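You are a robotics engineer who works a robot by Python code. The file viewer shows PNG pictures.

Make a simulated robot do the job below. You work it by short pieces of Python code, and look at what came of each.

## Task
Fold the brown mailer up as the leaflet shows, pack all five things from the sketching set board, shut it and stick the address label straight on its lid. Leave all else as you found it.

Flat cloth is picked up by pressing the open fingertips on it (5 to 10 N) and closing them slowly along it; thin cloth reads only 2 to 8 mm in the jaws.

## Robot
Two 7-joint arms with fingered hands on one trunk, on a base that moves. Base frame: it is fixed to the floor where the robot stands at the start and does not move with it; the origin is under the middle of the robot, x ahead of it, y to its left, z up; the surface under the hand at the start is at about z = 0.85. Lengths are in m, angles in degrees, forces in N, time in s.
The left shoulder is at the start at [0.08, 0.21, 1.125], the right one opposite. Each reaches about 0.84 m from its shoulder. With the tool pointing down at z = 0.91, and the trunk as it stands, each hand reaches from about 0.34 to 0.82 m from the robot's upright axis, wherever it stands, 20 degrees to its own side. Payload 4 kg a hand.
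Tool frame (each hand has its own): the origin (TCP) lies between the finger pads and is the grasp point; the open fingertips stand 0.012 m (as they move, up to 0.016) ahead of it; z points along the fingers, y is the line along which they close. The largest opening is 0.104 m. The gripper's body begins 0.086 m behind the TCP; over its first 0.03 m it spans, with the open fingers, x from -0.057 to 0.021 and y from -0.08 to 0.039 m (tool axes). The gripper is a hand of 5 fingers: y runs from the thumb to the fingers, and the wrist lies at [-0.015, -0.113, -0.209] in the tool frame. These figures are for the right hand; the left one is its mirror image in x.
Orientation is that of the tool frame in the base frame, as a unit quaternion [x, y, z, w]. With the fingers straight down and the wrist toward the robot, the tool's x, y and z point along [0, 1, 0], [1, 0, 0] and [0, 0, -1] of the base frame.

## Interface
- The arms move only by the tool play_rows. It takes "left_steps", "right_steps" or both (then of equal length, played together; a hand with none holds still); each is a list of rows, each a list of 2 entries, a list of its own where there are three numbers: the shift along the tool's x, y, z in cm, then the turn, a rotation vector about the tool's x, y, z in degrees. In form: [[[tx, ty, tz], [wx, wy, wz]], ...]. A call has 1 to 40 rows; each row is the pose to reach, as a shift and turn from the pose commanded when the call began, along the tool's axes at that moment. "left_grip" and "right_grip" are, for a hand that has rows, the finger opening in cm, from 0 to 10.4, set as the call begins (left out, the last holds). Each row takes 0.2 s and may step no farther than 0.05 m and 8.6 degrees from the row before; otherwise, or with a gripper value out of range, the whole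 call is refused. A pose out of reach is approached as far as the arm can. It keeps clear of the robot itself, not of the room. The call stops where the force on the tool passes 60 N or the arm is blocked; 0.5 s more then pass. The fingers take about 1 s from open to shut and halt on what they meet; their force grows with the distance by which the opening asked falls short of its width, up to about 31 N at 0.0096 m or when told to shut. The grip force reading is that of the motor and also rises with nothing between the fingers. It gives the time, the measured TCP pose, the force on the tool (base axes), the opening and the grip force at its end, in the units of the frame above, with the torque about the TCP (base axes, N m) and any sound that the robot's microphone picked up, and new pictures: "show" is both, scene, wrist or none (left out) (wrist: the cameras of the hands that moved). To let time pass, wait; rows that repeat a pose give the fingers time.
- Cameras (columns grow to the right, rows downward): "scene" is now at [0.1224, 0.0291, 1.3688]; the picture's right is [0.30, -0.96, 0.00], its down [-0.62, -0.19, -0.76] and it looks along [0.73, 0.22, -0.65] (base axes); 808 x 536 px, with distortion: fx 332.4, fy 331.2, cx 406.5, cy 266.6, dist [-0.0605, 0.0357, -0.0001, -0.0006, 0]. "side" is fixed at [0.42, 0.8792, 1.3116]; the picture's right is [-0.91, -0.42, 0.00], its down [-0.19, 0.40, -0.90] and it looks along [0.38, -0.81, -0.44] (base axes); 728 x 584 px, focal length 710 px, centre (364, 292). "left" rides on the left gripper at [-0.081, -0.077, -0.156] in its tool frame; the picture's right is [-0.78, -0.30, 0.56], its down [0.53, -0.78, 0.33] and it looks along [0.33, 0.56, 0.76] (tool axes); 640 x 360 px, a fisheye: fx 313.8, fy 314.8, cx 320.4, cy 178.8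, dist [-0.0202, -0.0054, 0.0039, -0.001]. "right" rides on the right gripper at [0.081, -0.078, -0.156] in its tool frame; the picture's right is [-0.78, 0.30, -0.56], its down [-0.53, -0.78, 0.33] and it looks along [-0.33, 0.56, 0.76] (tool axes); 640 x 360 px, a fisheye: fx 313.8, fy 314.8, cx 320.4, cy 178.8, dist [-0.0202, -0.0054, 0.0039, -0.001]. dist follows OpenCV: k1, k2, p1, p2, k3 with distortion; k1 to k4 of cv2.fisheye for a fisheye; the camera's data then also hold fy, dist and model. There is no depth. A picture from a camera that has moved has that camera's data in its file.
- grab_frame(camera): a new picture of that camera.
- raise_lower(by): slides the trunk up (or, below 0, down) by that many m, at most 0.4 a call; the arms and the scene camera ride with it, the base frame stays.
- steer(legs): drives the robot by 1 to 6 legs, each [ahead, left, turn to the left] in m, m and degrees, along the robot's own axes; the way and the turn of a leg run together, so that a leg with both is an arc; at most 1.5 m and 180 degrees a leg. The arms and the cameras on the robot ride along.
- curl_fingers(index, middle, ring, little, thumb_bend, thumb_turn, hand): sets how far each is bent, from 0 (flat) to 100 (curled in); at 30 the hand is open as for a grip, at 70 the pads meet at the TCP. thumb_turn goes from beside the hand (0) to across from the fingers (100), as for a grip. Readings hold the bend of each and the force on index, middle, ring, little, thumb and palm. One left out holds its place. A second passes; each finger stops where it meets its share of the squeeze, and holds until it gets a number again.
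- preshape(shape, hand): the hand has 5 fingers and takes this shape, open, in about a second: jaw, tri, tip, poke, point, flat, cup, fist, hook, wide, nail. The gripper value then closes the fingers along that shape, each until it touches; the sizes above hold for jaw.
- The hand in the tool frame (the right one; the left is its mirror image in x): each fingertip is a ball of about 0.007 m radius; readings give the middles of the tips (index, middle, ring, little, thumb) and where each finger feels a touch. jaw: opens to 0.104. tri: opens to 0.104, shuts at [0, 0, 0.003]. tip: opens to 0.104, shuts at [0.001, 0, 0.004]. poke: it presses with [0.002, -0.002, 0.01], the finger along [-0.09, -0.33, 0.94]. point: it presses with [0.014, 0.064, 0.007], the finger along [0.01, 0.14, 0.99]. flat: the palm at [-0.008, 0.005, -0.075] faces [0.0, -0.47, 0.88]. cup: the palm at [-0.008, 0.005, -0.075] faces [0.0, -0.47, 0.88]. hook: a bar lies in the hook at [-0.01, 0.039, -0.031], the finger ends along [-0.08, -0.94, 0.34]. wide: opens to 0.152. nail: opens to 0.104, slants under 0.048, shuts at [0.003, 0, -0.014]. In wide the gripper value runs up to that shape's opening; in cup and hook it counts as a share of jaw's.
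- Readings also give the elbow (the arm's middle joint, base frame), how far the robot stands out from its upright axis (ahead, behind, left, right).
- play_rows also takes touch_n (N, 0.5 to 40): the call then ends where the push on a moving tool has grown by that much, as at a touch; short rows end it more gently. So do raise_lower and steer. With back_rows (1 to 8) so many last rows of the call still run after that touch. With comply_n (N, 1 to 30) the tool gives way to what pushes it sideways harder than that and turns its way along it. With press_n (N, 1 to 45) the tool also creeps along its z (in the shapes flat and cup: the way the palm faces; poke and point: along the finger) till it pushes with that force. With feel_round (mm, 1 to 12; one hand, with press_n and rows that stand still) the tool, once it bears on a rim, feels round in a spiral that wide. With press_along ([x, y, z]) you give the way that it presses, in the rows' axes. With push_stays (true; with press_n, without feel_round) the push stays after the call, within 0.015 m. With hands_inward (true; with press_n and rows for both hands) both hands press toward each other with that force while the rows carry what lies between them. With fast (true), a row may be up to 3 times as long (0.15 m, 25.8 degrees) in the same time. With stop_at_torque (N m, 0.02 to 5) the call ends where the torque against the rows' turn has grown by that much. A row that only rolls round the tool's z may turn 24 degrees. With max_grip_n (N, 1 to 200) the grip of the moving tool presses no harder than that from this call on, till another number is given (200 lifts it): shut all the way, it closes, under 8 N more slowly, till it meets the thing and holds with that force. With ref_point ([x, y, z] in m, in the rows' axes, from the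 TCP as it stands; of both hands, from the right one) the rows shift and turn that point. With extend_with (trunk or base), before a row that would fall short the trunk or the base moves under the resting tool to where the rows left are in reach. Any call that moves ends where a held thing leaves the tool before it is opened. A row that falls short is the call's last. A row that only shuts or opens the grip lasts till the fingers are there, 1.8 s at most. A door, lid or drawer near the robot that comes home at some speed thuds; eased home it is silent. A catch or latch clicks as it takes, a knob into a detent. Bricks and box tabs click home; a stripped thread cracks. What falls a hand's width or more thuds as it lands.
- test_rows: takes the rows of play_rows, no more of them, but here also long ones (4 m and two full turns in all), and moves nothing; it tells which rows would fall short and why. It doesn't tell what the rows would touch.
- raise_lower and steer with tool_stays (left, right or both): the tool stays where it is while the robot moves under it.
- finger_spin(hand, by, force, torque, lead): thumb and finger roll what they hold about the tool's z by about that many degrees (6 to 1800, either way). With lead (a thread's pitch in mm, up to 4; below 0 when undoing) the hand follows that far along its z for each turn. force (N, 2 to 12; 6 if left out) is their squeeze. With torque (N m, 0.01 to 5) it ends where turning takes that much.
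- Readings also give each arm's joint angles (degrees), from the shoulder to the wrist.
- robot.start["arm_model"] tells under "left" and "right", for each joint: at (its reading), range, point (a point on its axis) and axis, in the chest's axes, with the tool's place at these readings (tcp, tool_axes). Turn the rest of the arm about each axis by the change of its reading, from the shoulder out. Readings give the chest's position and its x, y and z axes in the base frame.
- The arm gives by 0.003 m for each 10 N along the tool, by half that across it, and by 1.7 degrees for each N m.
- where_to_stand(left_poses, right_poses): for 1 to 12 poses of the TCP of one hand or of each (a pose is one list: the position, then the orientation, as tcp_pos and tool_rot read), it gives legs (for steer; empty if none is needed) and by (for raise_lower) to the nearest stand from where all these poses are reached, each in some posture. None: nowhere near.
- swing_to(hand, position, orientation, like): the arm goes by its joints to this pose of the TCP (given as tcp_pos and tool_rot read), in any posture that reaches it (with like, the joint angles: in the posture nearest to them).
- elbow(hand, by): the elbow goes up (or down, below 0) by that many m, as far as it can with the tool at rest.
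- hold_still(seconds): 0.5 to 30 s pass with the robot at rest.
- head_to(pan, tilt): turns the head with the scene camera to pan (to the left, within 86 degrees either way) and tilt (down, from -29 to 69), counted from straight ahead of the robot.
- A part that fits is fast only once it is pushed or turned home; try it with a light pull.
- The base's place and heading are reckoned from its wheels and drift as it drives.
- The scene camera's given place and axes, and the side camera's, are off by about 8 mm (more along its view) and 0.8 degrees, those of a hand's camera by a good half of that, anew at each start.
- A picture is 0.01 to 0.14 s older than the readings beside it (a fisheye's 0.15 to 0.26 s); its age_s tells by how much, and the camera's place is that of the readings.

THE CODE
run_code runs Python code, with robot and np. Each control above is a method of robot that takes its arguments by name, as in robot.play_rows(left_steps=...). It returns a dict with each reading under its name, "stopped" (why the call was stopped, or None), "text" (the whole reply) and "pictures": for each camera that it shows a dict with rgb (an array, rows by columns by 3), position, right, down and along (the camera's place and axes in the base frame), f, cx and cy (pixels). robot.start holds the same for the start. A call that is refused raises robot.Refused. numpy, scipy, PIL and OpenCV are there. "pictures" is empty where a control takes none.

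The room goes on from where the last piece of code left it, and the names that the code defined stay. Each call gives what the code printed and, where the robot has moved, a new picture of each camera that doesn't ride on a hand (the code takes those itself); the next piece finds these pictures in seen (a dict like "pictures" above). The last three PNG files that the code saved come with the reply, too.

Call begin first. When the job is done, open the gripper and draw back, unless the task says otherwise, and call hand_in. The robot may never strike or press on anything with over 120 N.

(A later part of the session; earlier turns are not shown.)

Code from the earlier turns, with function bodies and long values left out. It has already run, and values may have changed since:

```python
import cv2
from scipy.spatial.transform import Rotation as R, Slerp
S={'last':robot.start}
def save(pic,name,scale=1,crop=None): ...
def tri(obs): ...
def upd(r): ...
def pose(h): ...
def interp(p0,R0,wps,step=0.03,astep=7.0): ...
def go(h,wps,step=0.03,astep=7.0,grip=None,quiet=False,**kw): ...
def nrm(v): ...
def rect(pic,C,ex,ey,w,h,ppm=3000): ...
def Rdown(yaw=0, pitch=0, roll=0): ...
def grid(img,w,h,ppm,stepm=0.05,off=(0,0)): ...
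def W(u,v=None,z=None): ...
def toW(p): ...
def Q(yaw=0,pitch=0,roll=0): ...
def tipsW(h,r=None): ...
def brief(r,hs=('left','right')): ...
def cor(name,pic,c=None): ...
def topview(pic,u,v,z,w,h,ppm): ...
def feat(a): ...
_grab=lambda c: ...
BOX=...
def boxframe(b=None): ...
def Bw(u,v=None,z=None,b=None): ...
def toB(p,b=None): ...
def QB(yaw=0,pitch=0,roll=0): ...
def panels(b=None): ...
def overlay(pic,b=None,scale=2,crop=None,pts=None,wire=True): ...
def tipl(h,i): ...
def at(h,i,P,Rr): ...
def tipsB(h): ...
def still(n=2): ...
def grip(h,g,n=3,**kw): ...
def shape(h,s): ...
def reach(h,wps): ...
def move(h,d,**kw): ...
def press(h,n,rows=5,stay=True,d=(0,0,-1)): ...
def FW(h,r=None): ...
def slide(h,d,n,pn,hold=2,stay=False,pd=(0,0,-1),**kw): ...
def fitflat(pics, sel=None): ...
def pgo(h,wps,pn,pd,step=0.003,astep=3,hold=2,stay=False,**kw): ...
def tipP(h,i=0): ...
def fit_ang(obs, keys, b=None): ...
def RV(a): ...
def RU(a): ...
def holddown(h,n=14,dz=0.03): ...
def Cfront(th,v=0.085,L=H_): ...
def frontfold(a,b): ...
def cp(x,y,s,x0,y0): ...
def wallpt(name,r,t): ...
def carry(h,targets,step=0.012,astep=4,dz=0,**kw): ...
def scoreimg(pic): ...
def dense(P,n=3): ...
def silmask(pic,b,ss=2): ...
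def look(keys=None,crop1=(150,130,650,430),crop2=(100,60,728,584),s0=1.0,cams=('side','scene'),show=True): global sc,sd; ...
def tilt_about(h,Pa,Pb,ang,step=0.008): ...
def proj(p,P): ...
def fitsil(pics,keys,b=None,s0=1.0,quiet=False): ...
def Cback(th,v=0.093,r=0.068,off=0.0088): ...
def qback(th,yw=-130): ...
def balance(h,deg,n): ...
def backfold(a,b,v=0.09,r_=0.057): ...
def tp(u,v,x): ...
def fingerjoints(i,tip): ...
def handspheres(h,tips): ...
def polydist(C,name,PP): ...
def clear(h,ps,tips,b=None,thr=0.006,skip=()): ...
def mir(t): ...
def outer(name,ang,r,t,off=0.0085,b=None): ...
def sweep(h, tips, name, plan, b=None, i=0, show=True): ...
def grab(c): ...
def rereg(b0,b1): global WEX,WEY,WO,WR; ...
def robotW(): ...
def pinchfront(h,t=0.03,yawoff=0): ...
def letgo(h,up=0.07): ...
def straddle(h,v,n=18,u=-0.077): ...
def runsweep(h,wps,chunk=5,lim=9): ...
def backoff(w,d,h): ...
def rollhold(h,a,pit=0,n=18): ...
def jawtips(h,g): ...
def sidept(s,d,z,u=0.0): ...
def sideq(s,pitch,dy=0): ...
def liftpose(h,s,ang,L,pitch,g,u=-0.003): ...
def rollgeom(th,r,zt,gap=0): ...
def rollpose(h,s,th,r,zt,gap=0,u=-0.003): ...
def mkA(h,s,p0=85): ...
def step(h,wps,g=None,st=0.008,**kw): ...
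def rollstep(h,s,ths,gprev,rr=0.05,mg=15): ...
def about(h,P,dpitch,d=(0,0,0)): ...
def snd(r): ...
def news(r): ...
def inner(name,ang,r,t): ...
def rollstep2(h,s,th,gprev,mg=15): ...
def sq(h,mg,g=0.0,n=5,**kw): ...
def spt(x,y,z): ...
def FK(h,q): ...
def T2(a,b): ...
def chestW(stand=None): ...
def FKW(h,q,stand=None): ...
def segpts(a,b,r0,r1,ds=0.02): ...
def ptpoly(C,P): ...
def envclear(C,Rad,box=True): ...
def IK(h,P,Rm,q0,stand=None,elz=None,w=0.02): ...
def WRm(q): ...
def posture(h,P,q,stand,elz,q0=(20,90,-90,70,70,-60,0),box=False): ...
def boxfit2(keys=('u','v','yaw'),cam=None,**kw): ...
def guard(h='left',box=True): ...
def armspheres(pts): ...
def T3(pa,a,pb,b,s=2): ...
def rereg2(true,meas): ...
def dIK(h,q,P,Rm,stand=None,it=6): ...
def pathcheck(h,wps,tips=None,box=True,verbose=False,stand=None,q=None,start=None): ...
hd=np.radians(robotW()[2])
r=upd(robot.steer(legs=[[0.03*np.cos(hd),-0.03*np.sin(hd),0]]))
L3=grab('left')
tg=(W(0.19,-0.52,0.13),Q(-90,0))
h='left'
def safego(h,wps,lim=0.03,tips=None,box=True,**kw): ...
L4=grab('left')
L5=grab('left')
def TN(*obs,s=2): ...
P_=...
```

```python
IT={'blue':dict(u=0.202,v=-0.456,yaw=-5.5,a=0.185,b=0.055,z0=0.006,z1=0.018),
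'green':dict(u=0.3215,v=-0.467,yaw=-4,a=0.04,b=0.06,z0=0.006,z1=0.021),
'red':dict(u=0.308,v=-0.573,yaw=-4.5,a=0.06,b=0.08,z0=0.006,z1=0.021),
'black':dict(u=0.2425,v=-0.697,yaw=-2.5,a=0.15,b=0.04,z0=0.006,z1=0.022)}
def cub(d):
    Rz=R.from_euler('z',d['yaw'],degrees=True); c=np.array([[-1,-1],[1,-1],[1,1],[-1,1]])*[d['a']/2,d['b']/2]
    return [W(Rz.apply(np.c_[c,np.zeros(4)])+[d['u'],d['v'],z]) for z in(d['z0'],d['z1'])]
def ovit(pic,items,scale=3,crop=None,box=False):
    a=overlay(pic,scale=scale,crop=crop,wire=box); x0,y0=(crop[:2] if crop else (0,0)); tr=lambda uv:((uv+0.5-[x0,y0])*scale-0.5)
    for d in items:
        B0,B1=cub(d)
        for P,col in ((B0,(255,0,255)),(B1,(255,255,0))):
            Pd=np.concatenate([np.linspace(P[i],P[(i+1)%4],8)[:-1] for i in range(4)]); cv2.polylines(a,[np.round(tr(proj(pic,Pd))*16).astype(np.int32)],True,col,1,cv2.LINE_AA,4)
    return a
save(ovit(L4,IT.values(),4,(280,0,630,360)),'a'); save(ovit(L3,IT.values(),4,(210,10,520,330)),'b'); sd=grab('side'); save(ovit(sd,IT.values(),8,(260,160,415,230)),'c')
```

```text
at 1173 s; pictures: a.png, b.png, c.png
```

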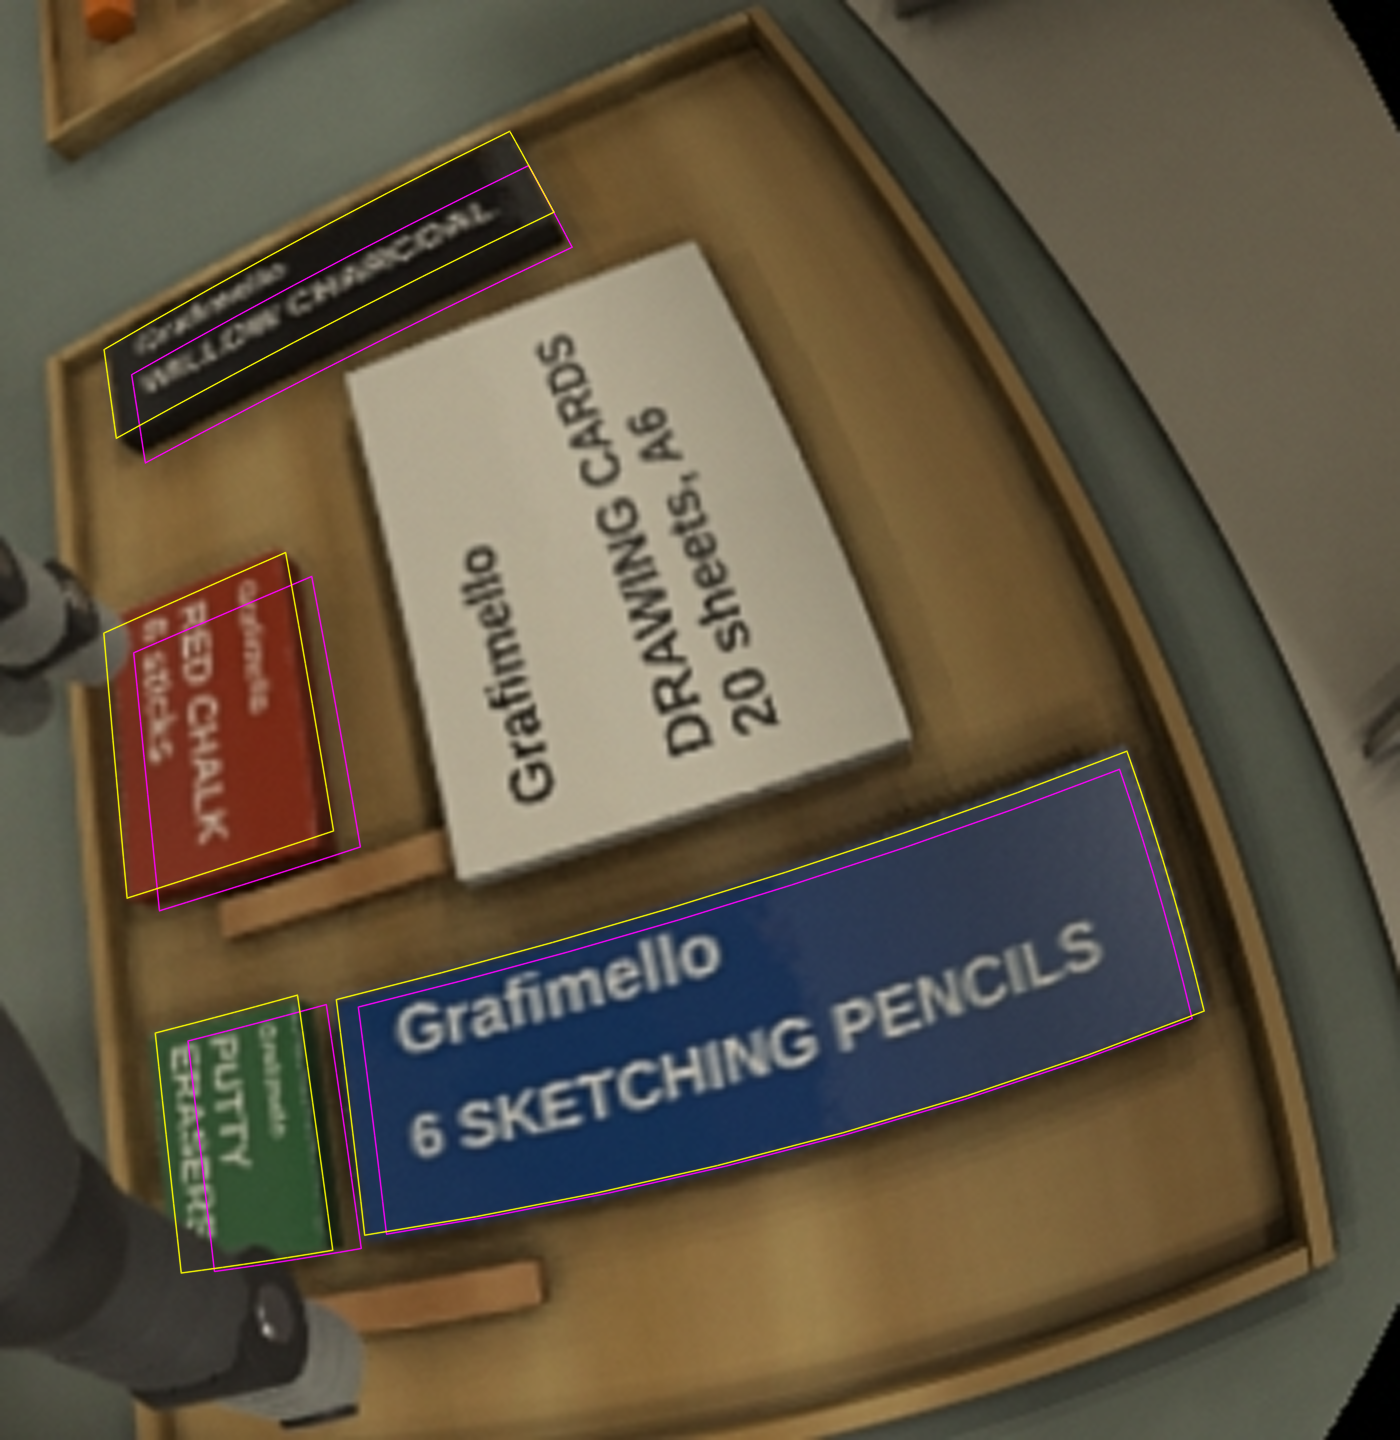

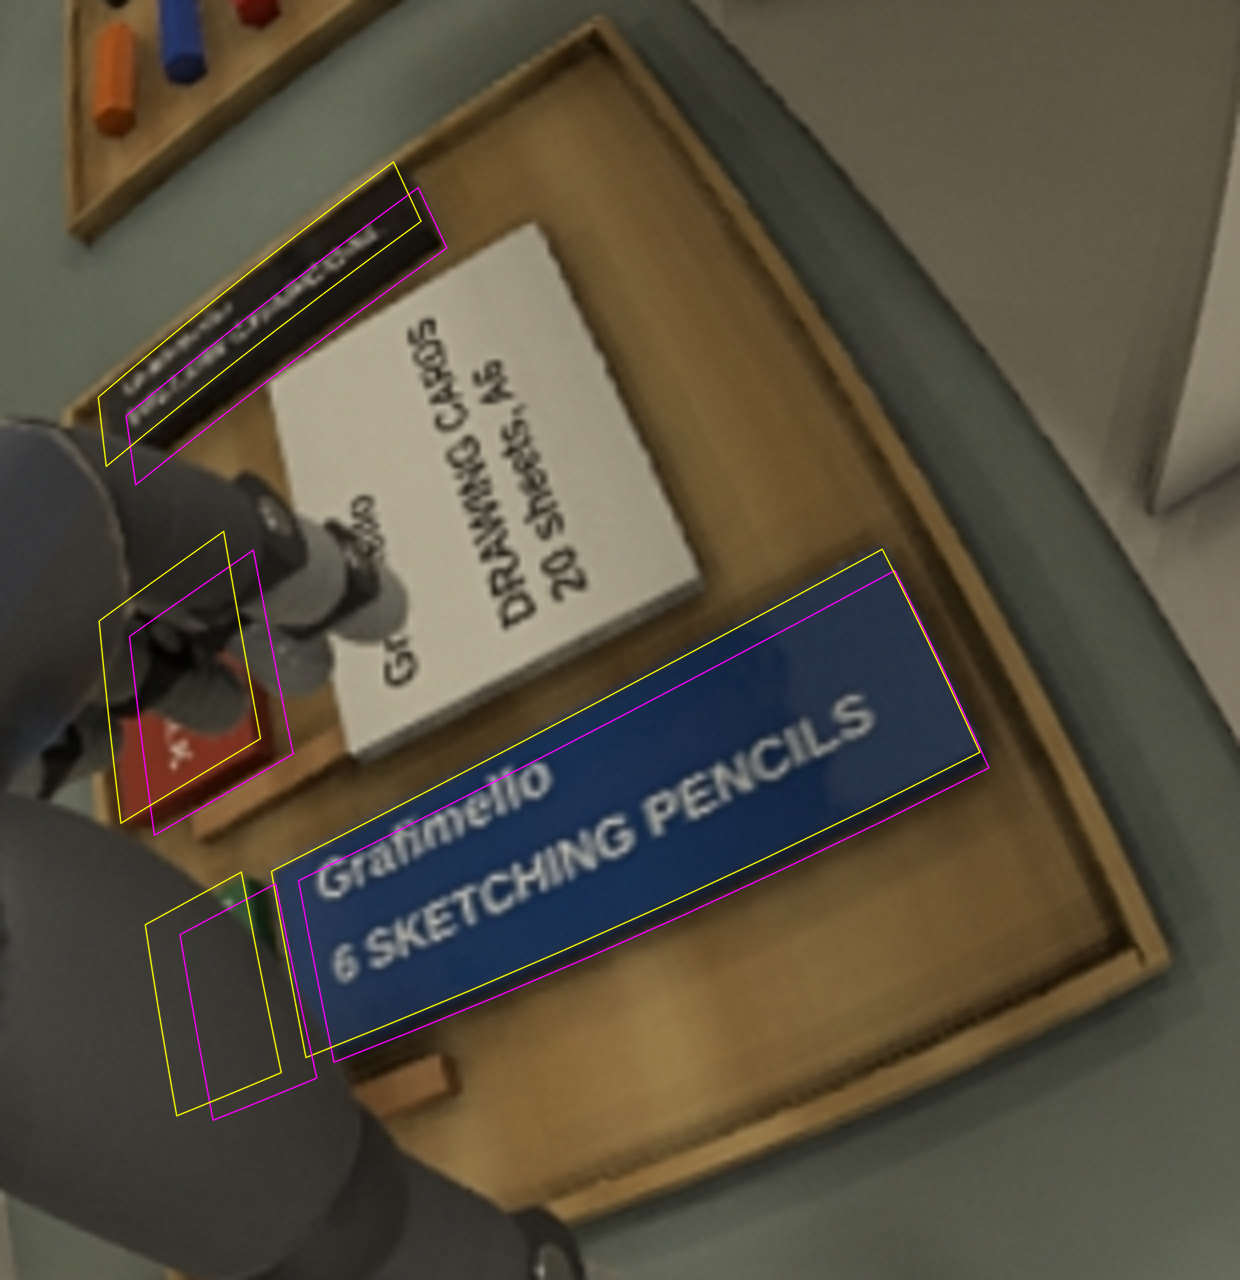

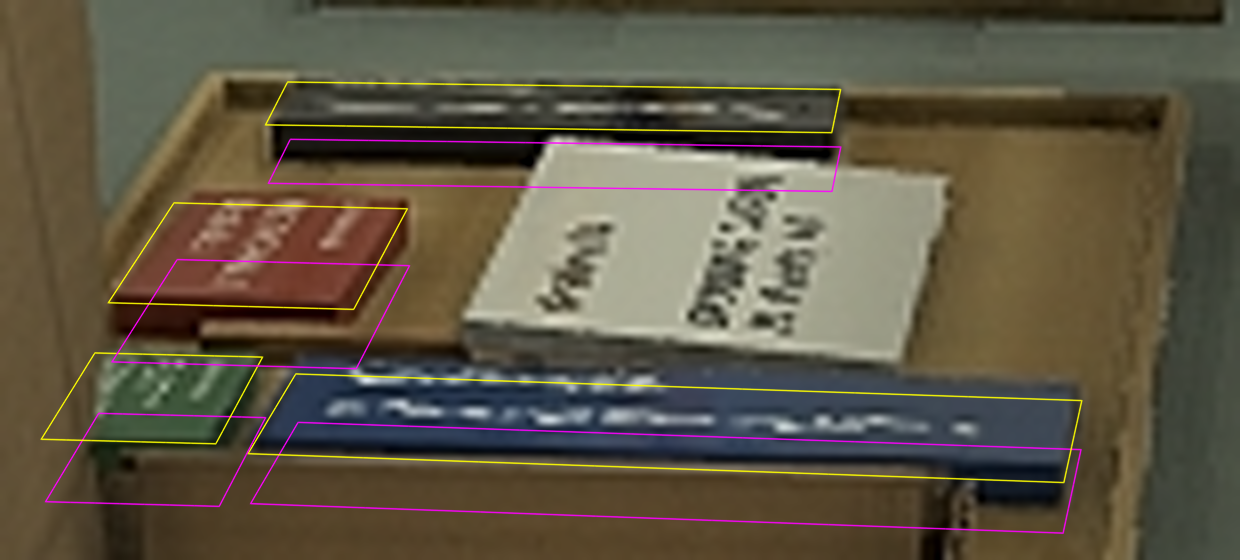

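```python
for d in IT.values(): d['z0']=0.011; d['z1']=0.021
IT['blue'].update(v=-0.4555,b=0.054)
def gpose(d,hy,du=0,dv=0,z=0.05,pitch=0,roll=0):
    o=R.from_euler('z',d['yaw'],degrees=True).apply([du,dv,0]); return (W(d['u']+o[0],d['v']+o[1],z),Q(d['yaw']+hy,pitch,roll))
b=IT['blue']
safego(h,[gpose(b,-90,0,0.003,0.11)],grip=6.6)
upd(robot.raise_lower(by=-0.06)); print(guard(),chestW()[0])
safego(h,[gpose(b,-90,0,0.003,0.04)]); print(tipsW(h))
L=grab('left'); save(ovit(L,[b],2),'a'); print(S['last']['left_grip_width'])
```

```text
path {'leaf': [0.096, 0.082], 'box': [0.086, 0.088]} err 0.0 q [66, 64, -90, 29, 116, -68, -98] el [-0.04 -0.26  0.43]
 at [ 0.2026 -0.4544  0.1088] [66, 64, -89, 30, 115, -68, -97]  
{'leaf': (np.float64(0.06), np.float64(0.097)), 'box': (np.float64(0.058), np.float64(0.056))} [-0.4956 -0.4442  0.502 ]
path {'leaf': [0.052, 0.1], 'box': [0.052, 0.053]} err 0.0 q [64, 63, -89, 25, 117, -68, -100] el [-0.04 -0.27  0.37]
 at [ 0.2019 -0.4521  0.0399] [66, 63, -89, 28, 117, -67, -100]  
[[ 0.1915 -0.4914  0.0357]
 [ 0.2092 -0.4925  0.0362]
 [ 0.2257 -0.4953  0.0405]
 [ 0.2394 -0.4986  0.0534]
 [ 0.2053 -0.4112  0.0365]]
0.0654
at 1179 s; pictures: scene, side, a.png
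```

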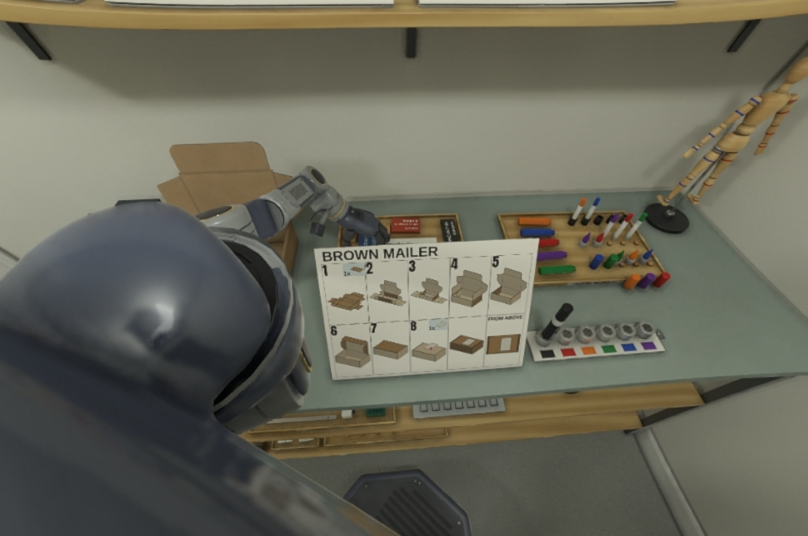

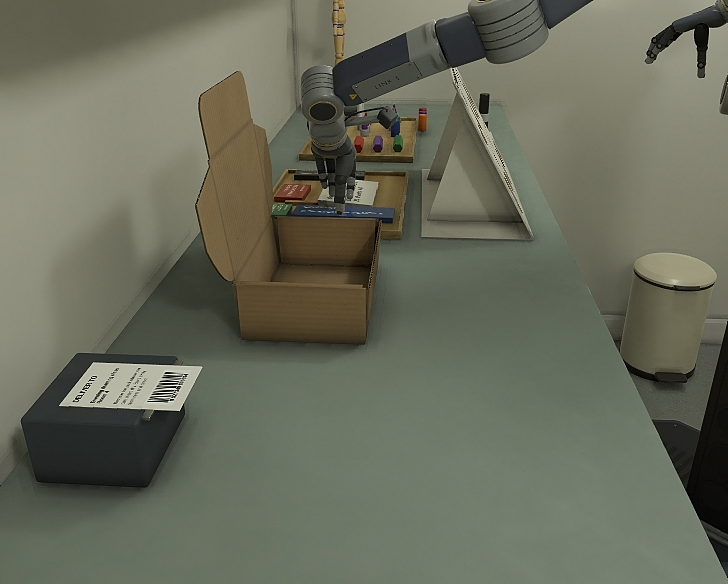

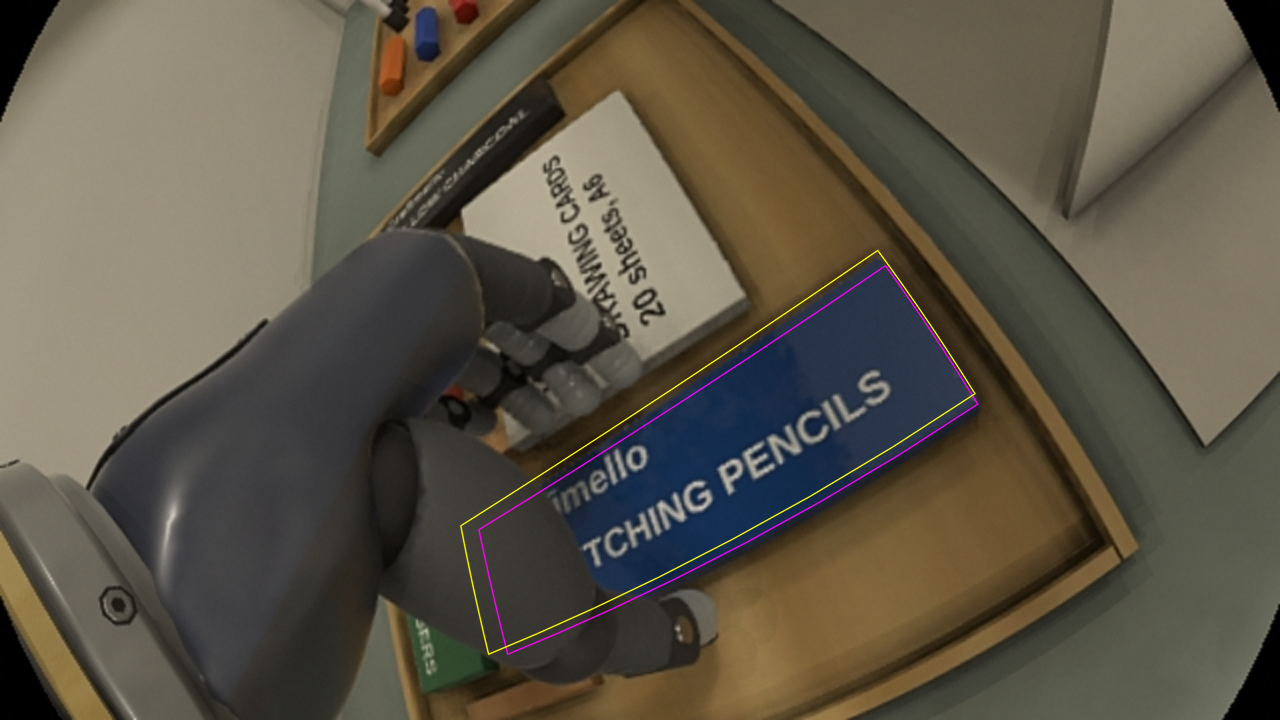

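```python
r=go(h,[gpose(b,-90,0,0.003,0.012)],step=0.003,touch_n=1.5); print(tipsW(h),r['left_touch'])
L=grab('left'); save(L,'a',2)
```

```text
t=1180.8 stop=stopped in row 8 (left hand): the force on the tool changed by as much as was asked; the commanded pose now lies on the row's line, as far along as the tool got
 left: tcpW=[ 0.202  -0.4539  0.0233] F=[-0.7  0.5  1. ] w=0.0652 ff=[0.1, 0.2, 0.0, 0.1, 0.0, 0.1] q=[62, 62, -88, 22, 117, -67, -103] elW=[-0.04 -0.28  0.36]
[[ 0.1917 -0.4933  0.0189]
 [ 0.2093 -0.4943  0.0193]
 [ 0.2258 -0.4971  0.0235]
 [ 0.2397 -0.5005  0.0363]
 [ 0.2055 -0.413   0.0201]] [None, [0.012, 0.0517, 0.0029], None, None, None]
at 1181 s; pictures: scene, side, a.png
```

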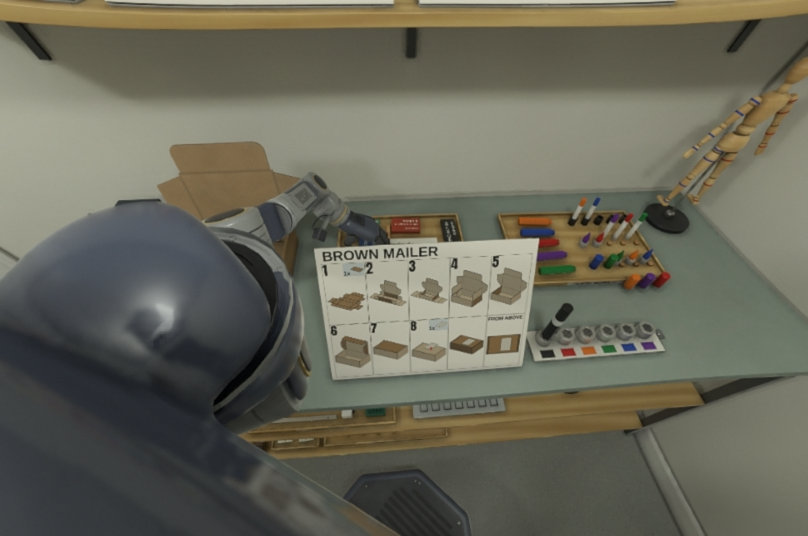

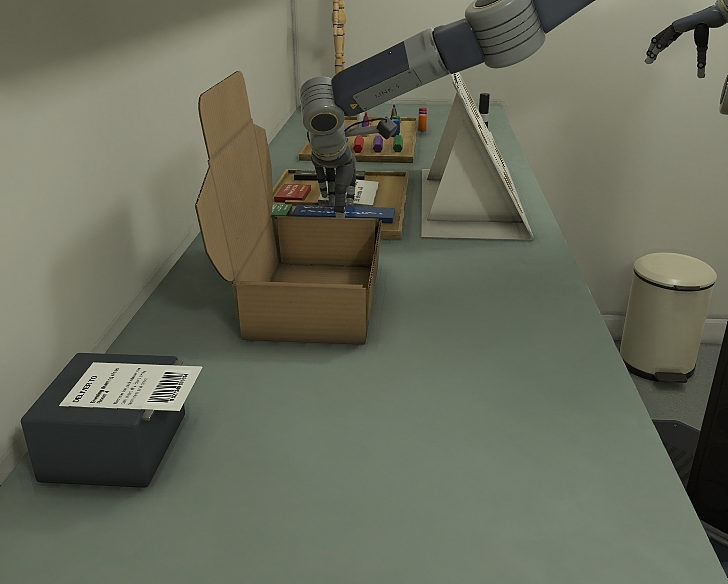

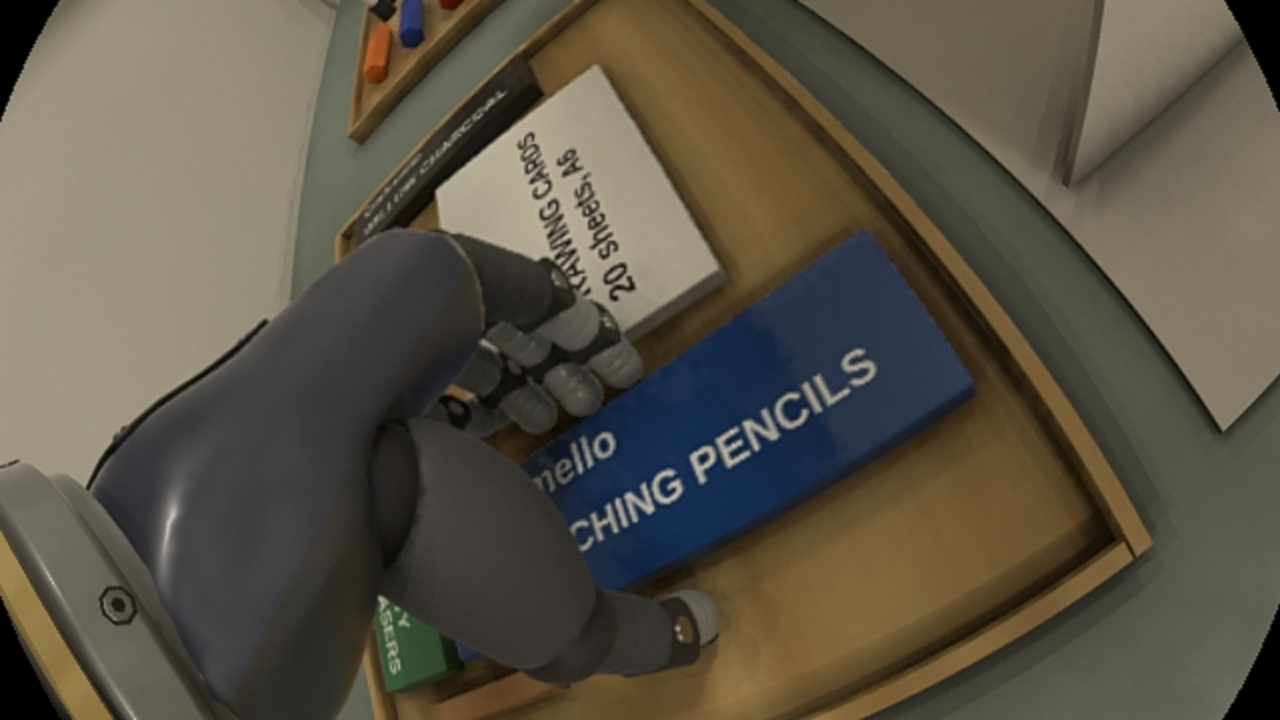

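```python
move(h,[0.0003,0.0032,0.001],quiet=True)
r=move(h,[0,0.0005,-0.012],step=0.002,touch_n=2.0); print(tipsW(h),r['left_touch'])
L=grab('left'); save(L,'a',2)
```

```text
t=1182.8 stop=stopped in row 4 (left hand): the force on the tool changed by as much as was asked; the commanded pose now lies on the row's line, as far along as the tool got
 left: tcpW=[ 0.2038 -0.4479  0.0211] F=[-0.3 -0.5 -0.3] w=0.0654 ff=[0.0, 0.3, 0.0, 0.0, 0.0, 0.1] q=[62, 61, -87, 20, 117, -68, -104] elW=[-0.04 -0.28  0.36]
[[ 0.1934 -0.4872  0.0167]
 [ 0.2108 -0.4891  0.0169]
 [ 0.2275 -0.4911  0.0213]
 [ 0.2414 -0.4945  0.0341]
 [ 0.2072 -0.407   0.0179]] [None, [0.0086, 0.0374, 0.0094], None, None, None]
at 1183 s; pictures: scene, side, a.png
```

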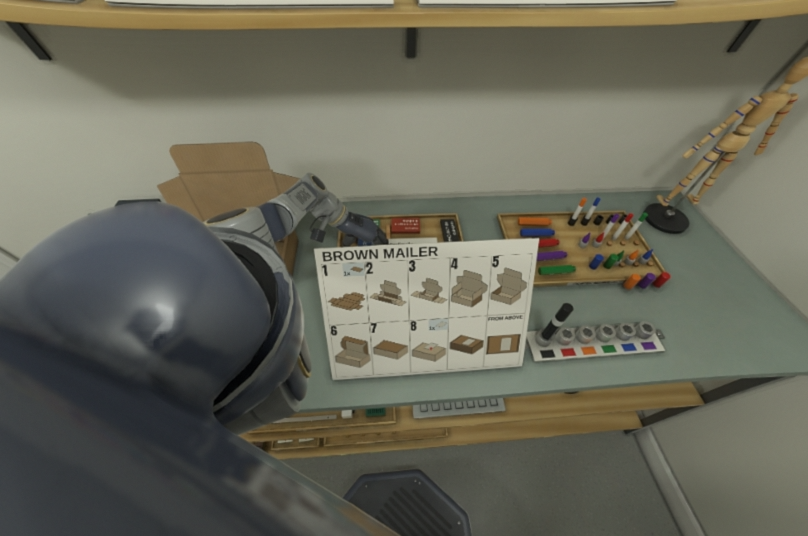

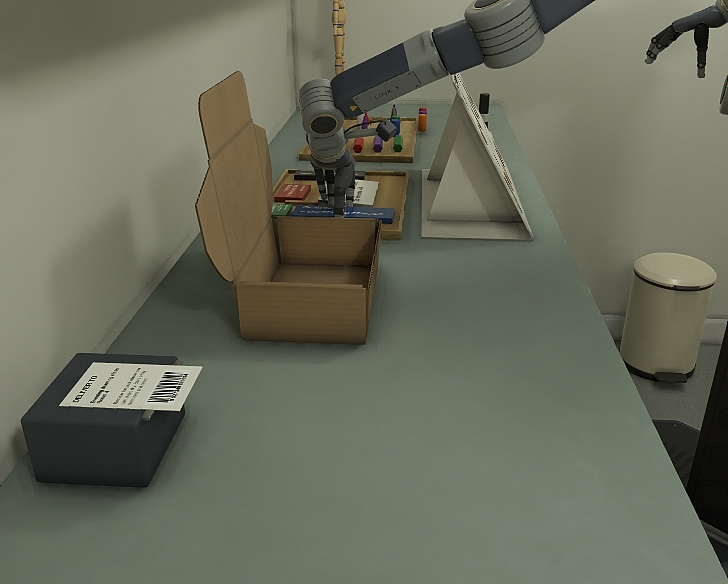

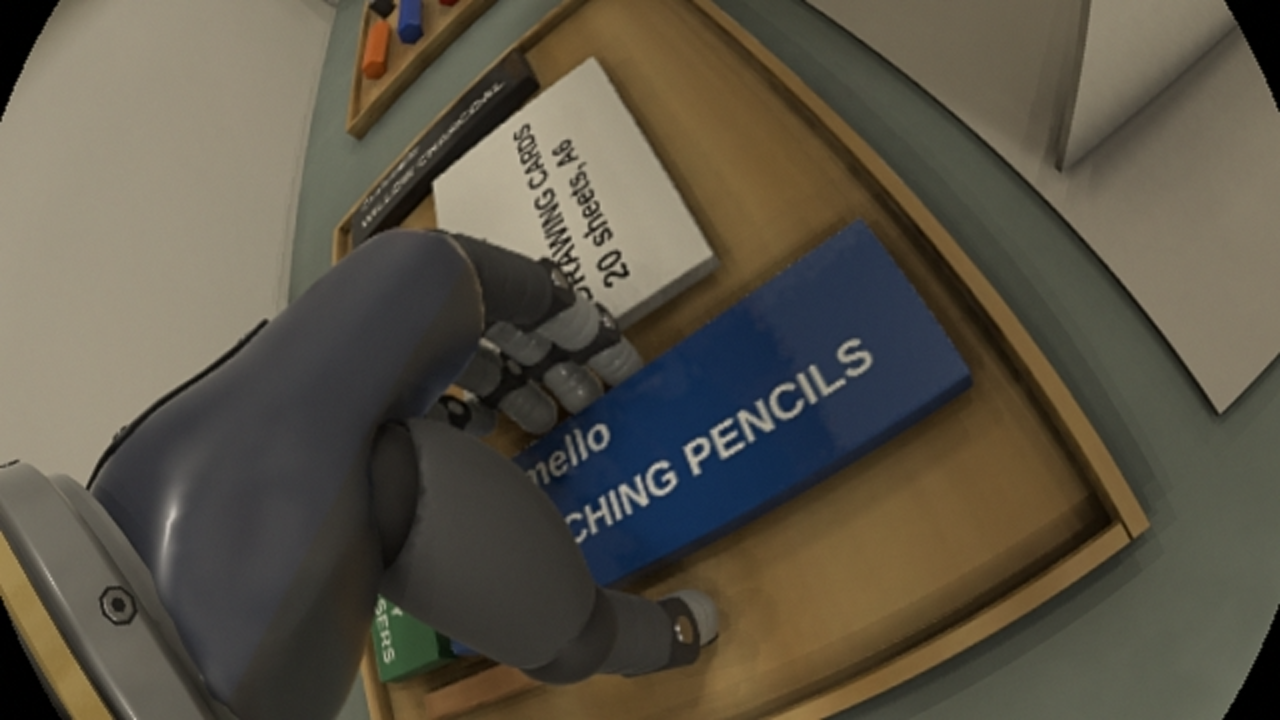

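```python
move(h,[0,-0.001,0.0007],quiet=True)
r=sq(h,12,g=3.0,n=8); print(r['left_touch'])
r=move(h,[0,0,0.025],step=0.005); L=grab('left'); save(L,'a',2)
```

```text
12 0.0494 0.065 [6.3, 4.1, 1.8, 0.0, 12.2, 0.1] [ 0.17 -0.2   0.15] None
[[-0.0059, 0.0288, 0.0039], [0.0109, 0.0266, 0.0035], [0.0275, 0.0269, 0.0019], None, [0.0006, -0.0287, 0.0033]]
t=1187.0 stop=None
 left: tcpW=[ 0.2031 -0.4523  0.0449] F=[ 0.6 -0.6 -1.2] w=0.0487 ff=[6.0, 3.8, 1.3, 0.0, 11.3, 0.0] q=[66, 63, -88, 29, 114, -68, -98] elW=[-0.04 -0.26  0.37]
at 1187 s; pictures: scene, side, a.png
```

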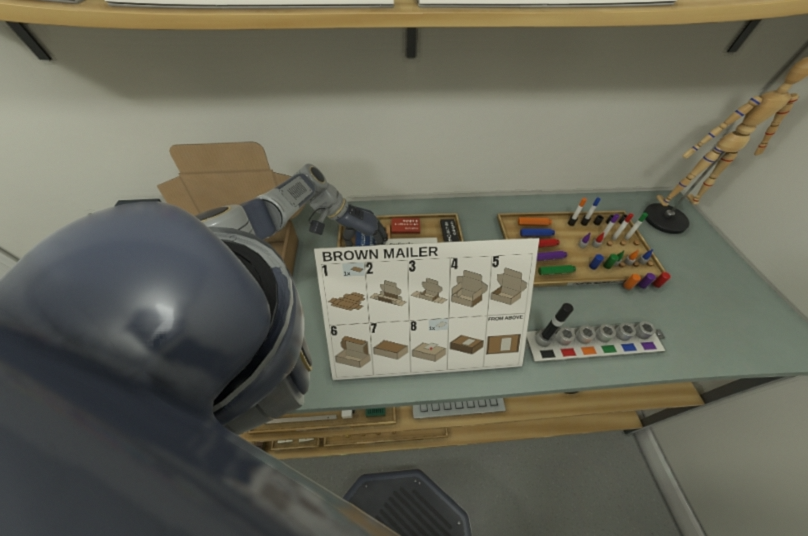

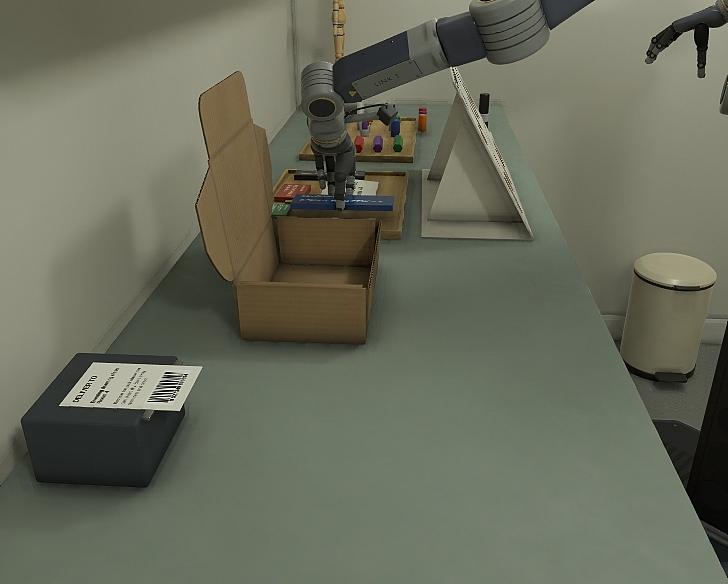

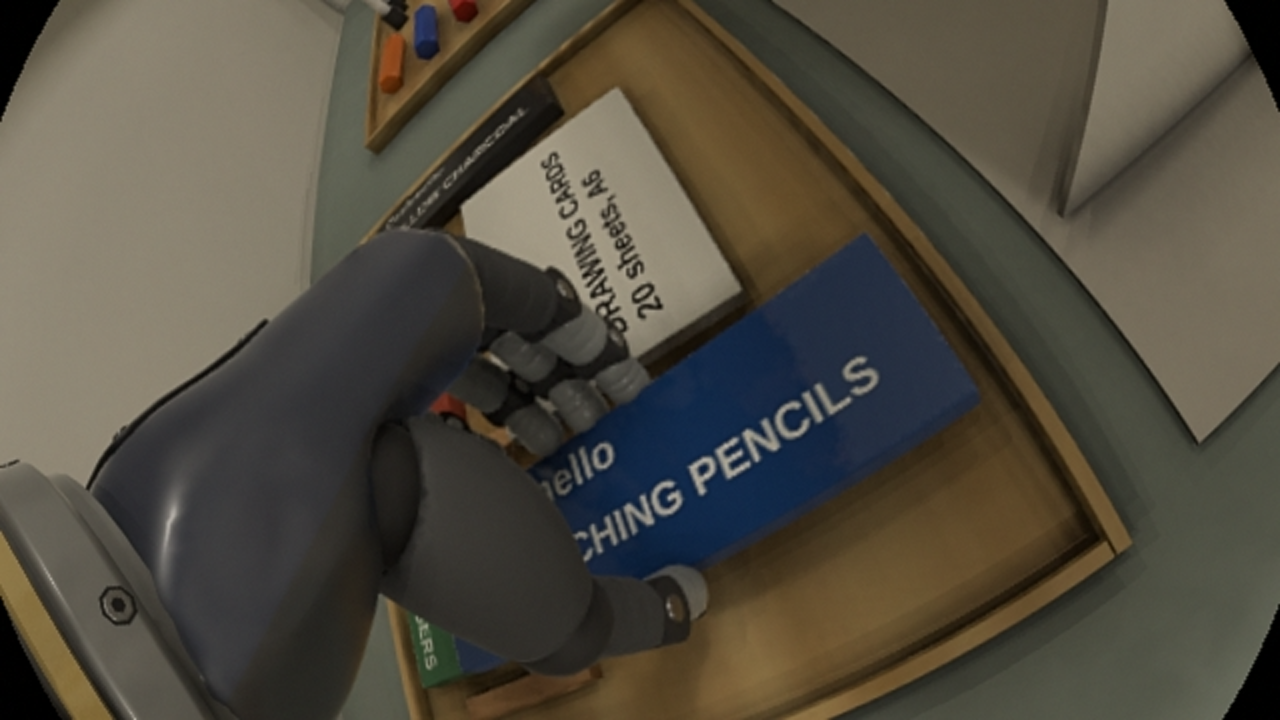

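```python
upd(robot.raise_lower(by=0.04))
def heldcheck(h,wps,half,zc=0.004):
    X=np.array([[x,y,z] for x in np.linspace(-half[0],half[0],9) for y in (-half[1],0,half[1]) for z in (zc-0.006,zc+0.006)]); m={}
    for p,q in interp(*pose(h),wps,0.02,5):
        d=envclear(toW(p+q.apply(X)),np.zeros(len(X)))
        for k in d: m[k]=min(m.get(k,9),d[k])
    print('held',{k:round(v,3) for k,v in m.items() if v<0.1}); return min(m.values())
Yb=BOX['yaw']
wps=[(W(0.2,-0.44,0.14),Q(-90,0)),(W(0.205,-0.33,0.15),Q(-45,0)),(W(0.215,-0.22,0.15),Q(-12,0)),(Bw(-0.005,0,0.15),QB(0,0))]
if heldcheck(h,wps,(0.093,0.027))>0.02: safego(h,wps)
L=grab('left'); sd=grab('side'); save(overlay(L,scale=2),'a'); save(overlay(sd,scale=3,crop=(170,40,470,380)),'b')
```

```text
held {'leaf': np.float64(0.069), 'box': np.float64(0.016)}
at 1188 s; pictures: scene, side, a.png, b.png
```

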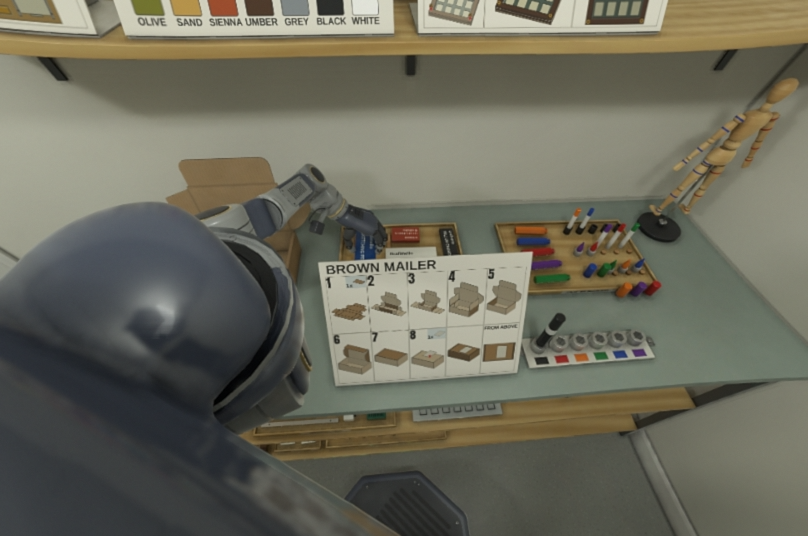

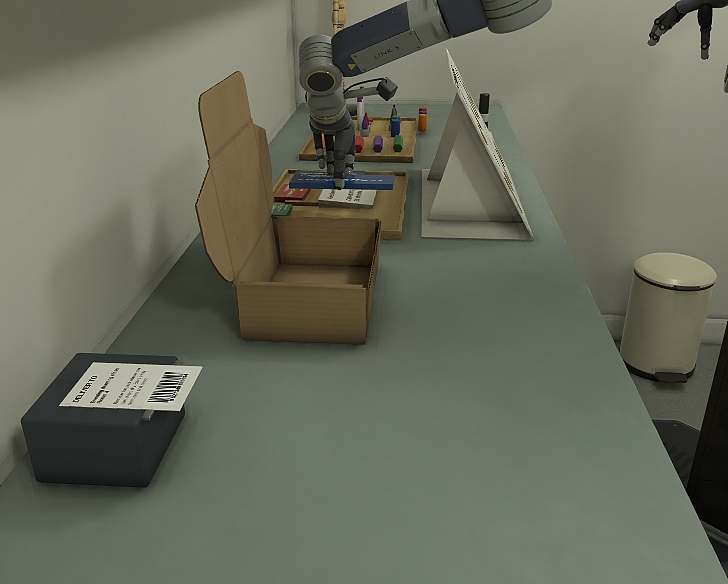

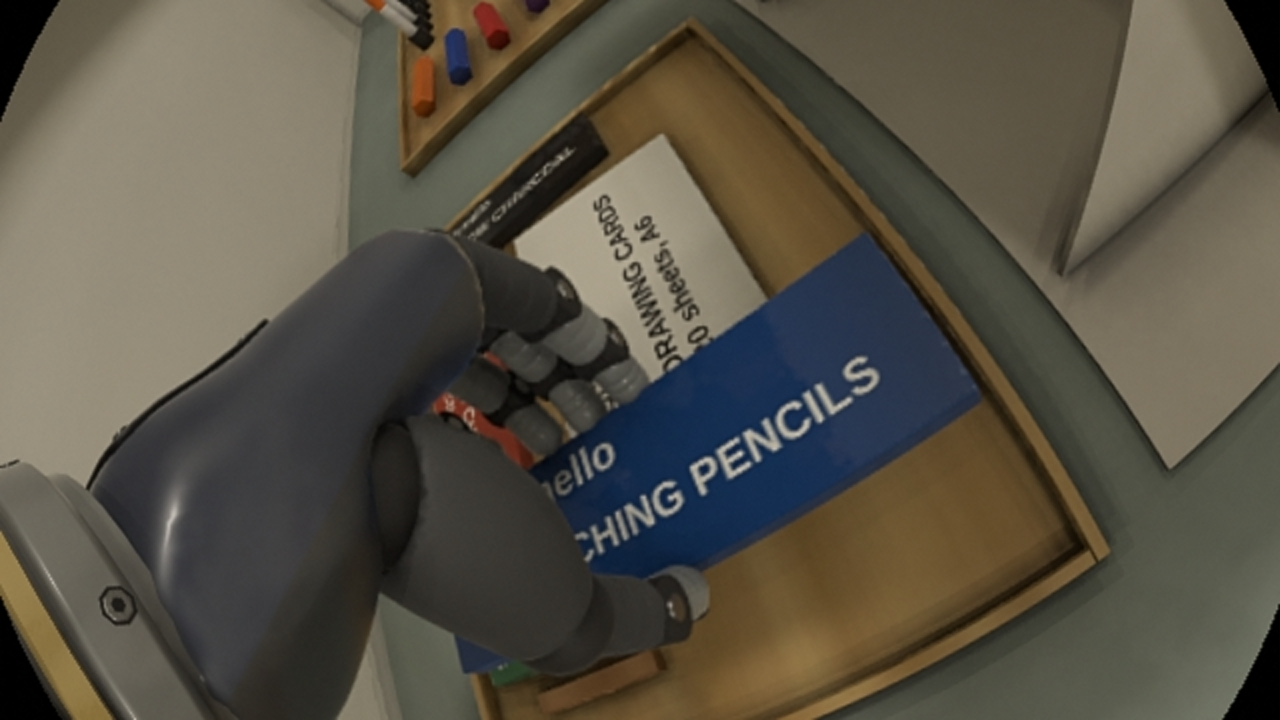

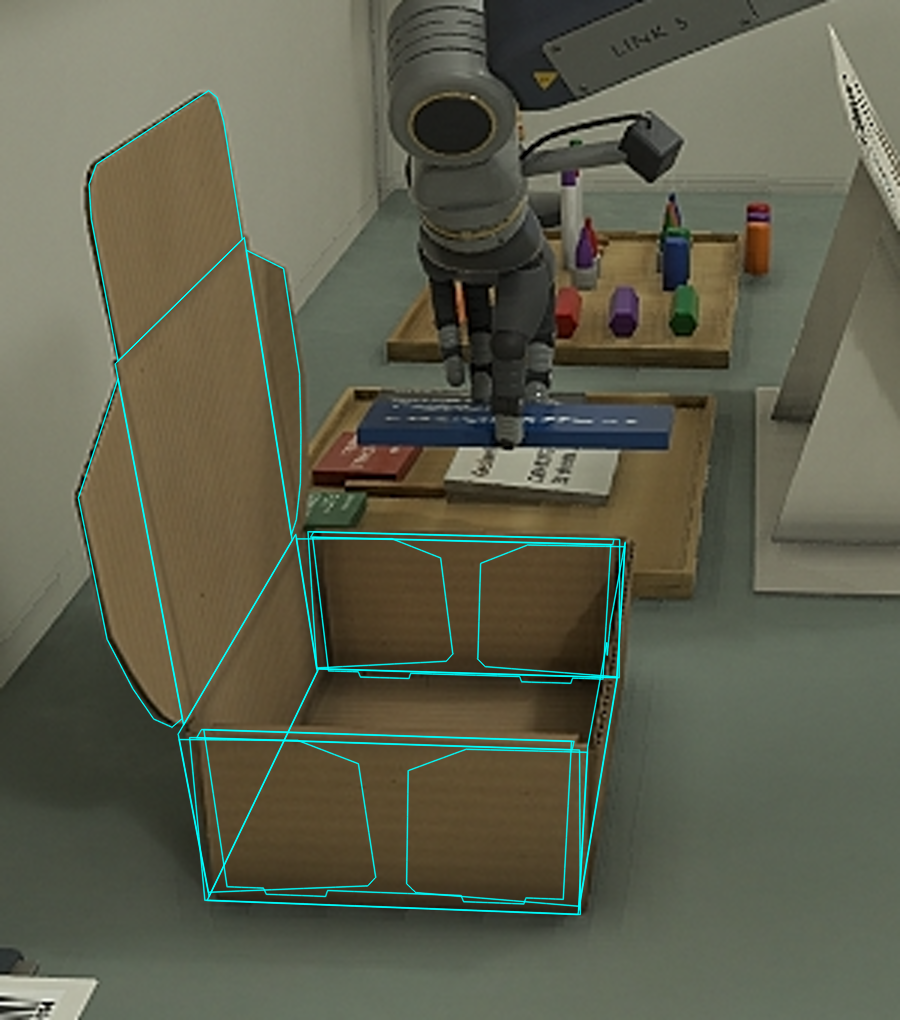

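```python
wps=[(W(0.19,-0.44,0.15),Q(-85,0)),(W(0.19,-0.33,0.16),Q(-40,0)),(W(0.20,-0.22,0.15),Q(-10,0)),(Bw(-0.005,0,0.15),QB(0,0))]
if heldcheck(h,wps,(0.093,0.027))>0.02: safego(h,wps)
L=grab('left'); sd=grab('side'); save(overlay(L,scale=2),'a'); save(overlay(sd,scale=3,crop=(170,40,470,380)),'b')
```

```text
held {'leaf': np.float64(0.067), 'box': np.float64(0.032)}
path {'leaf': [0.091, 0.053], 'box': [0.084, 0.046]} err 0.0 q [107, 80, -116, 58, 102, -26, -9] el [-0.15 -0.1   0.5 ]
 at [ 0.2262 -0.1341  0.1533] [107, 82, -118, 58, 104, -25, -9]
at 1194 s; pictures: scene, side, a.png, b.png
```

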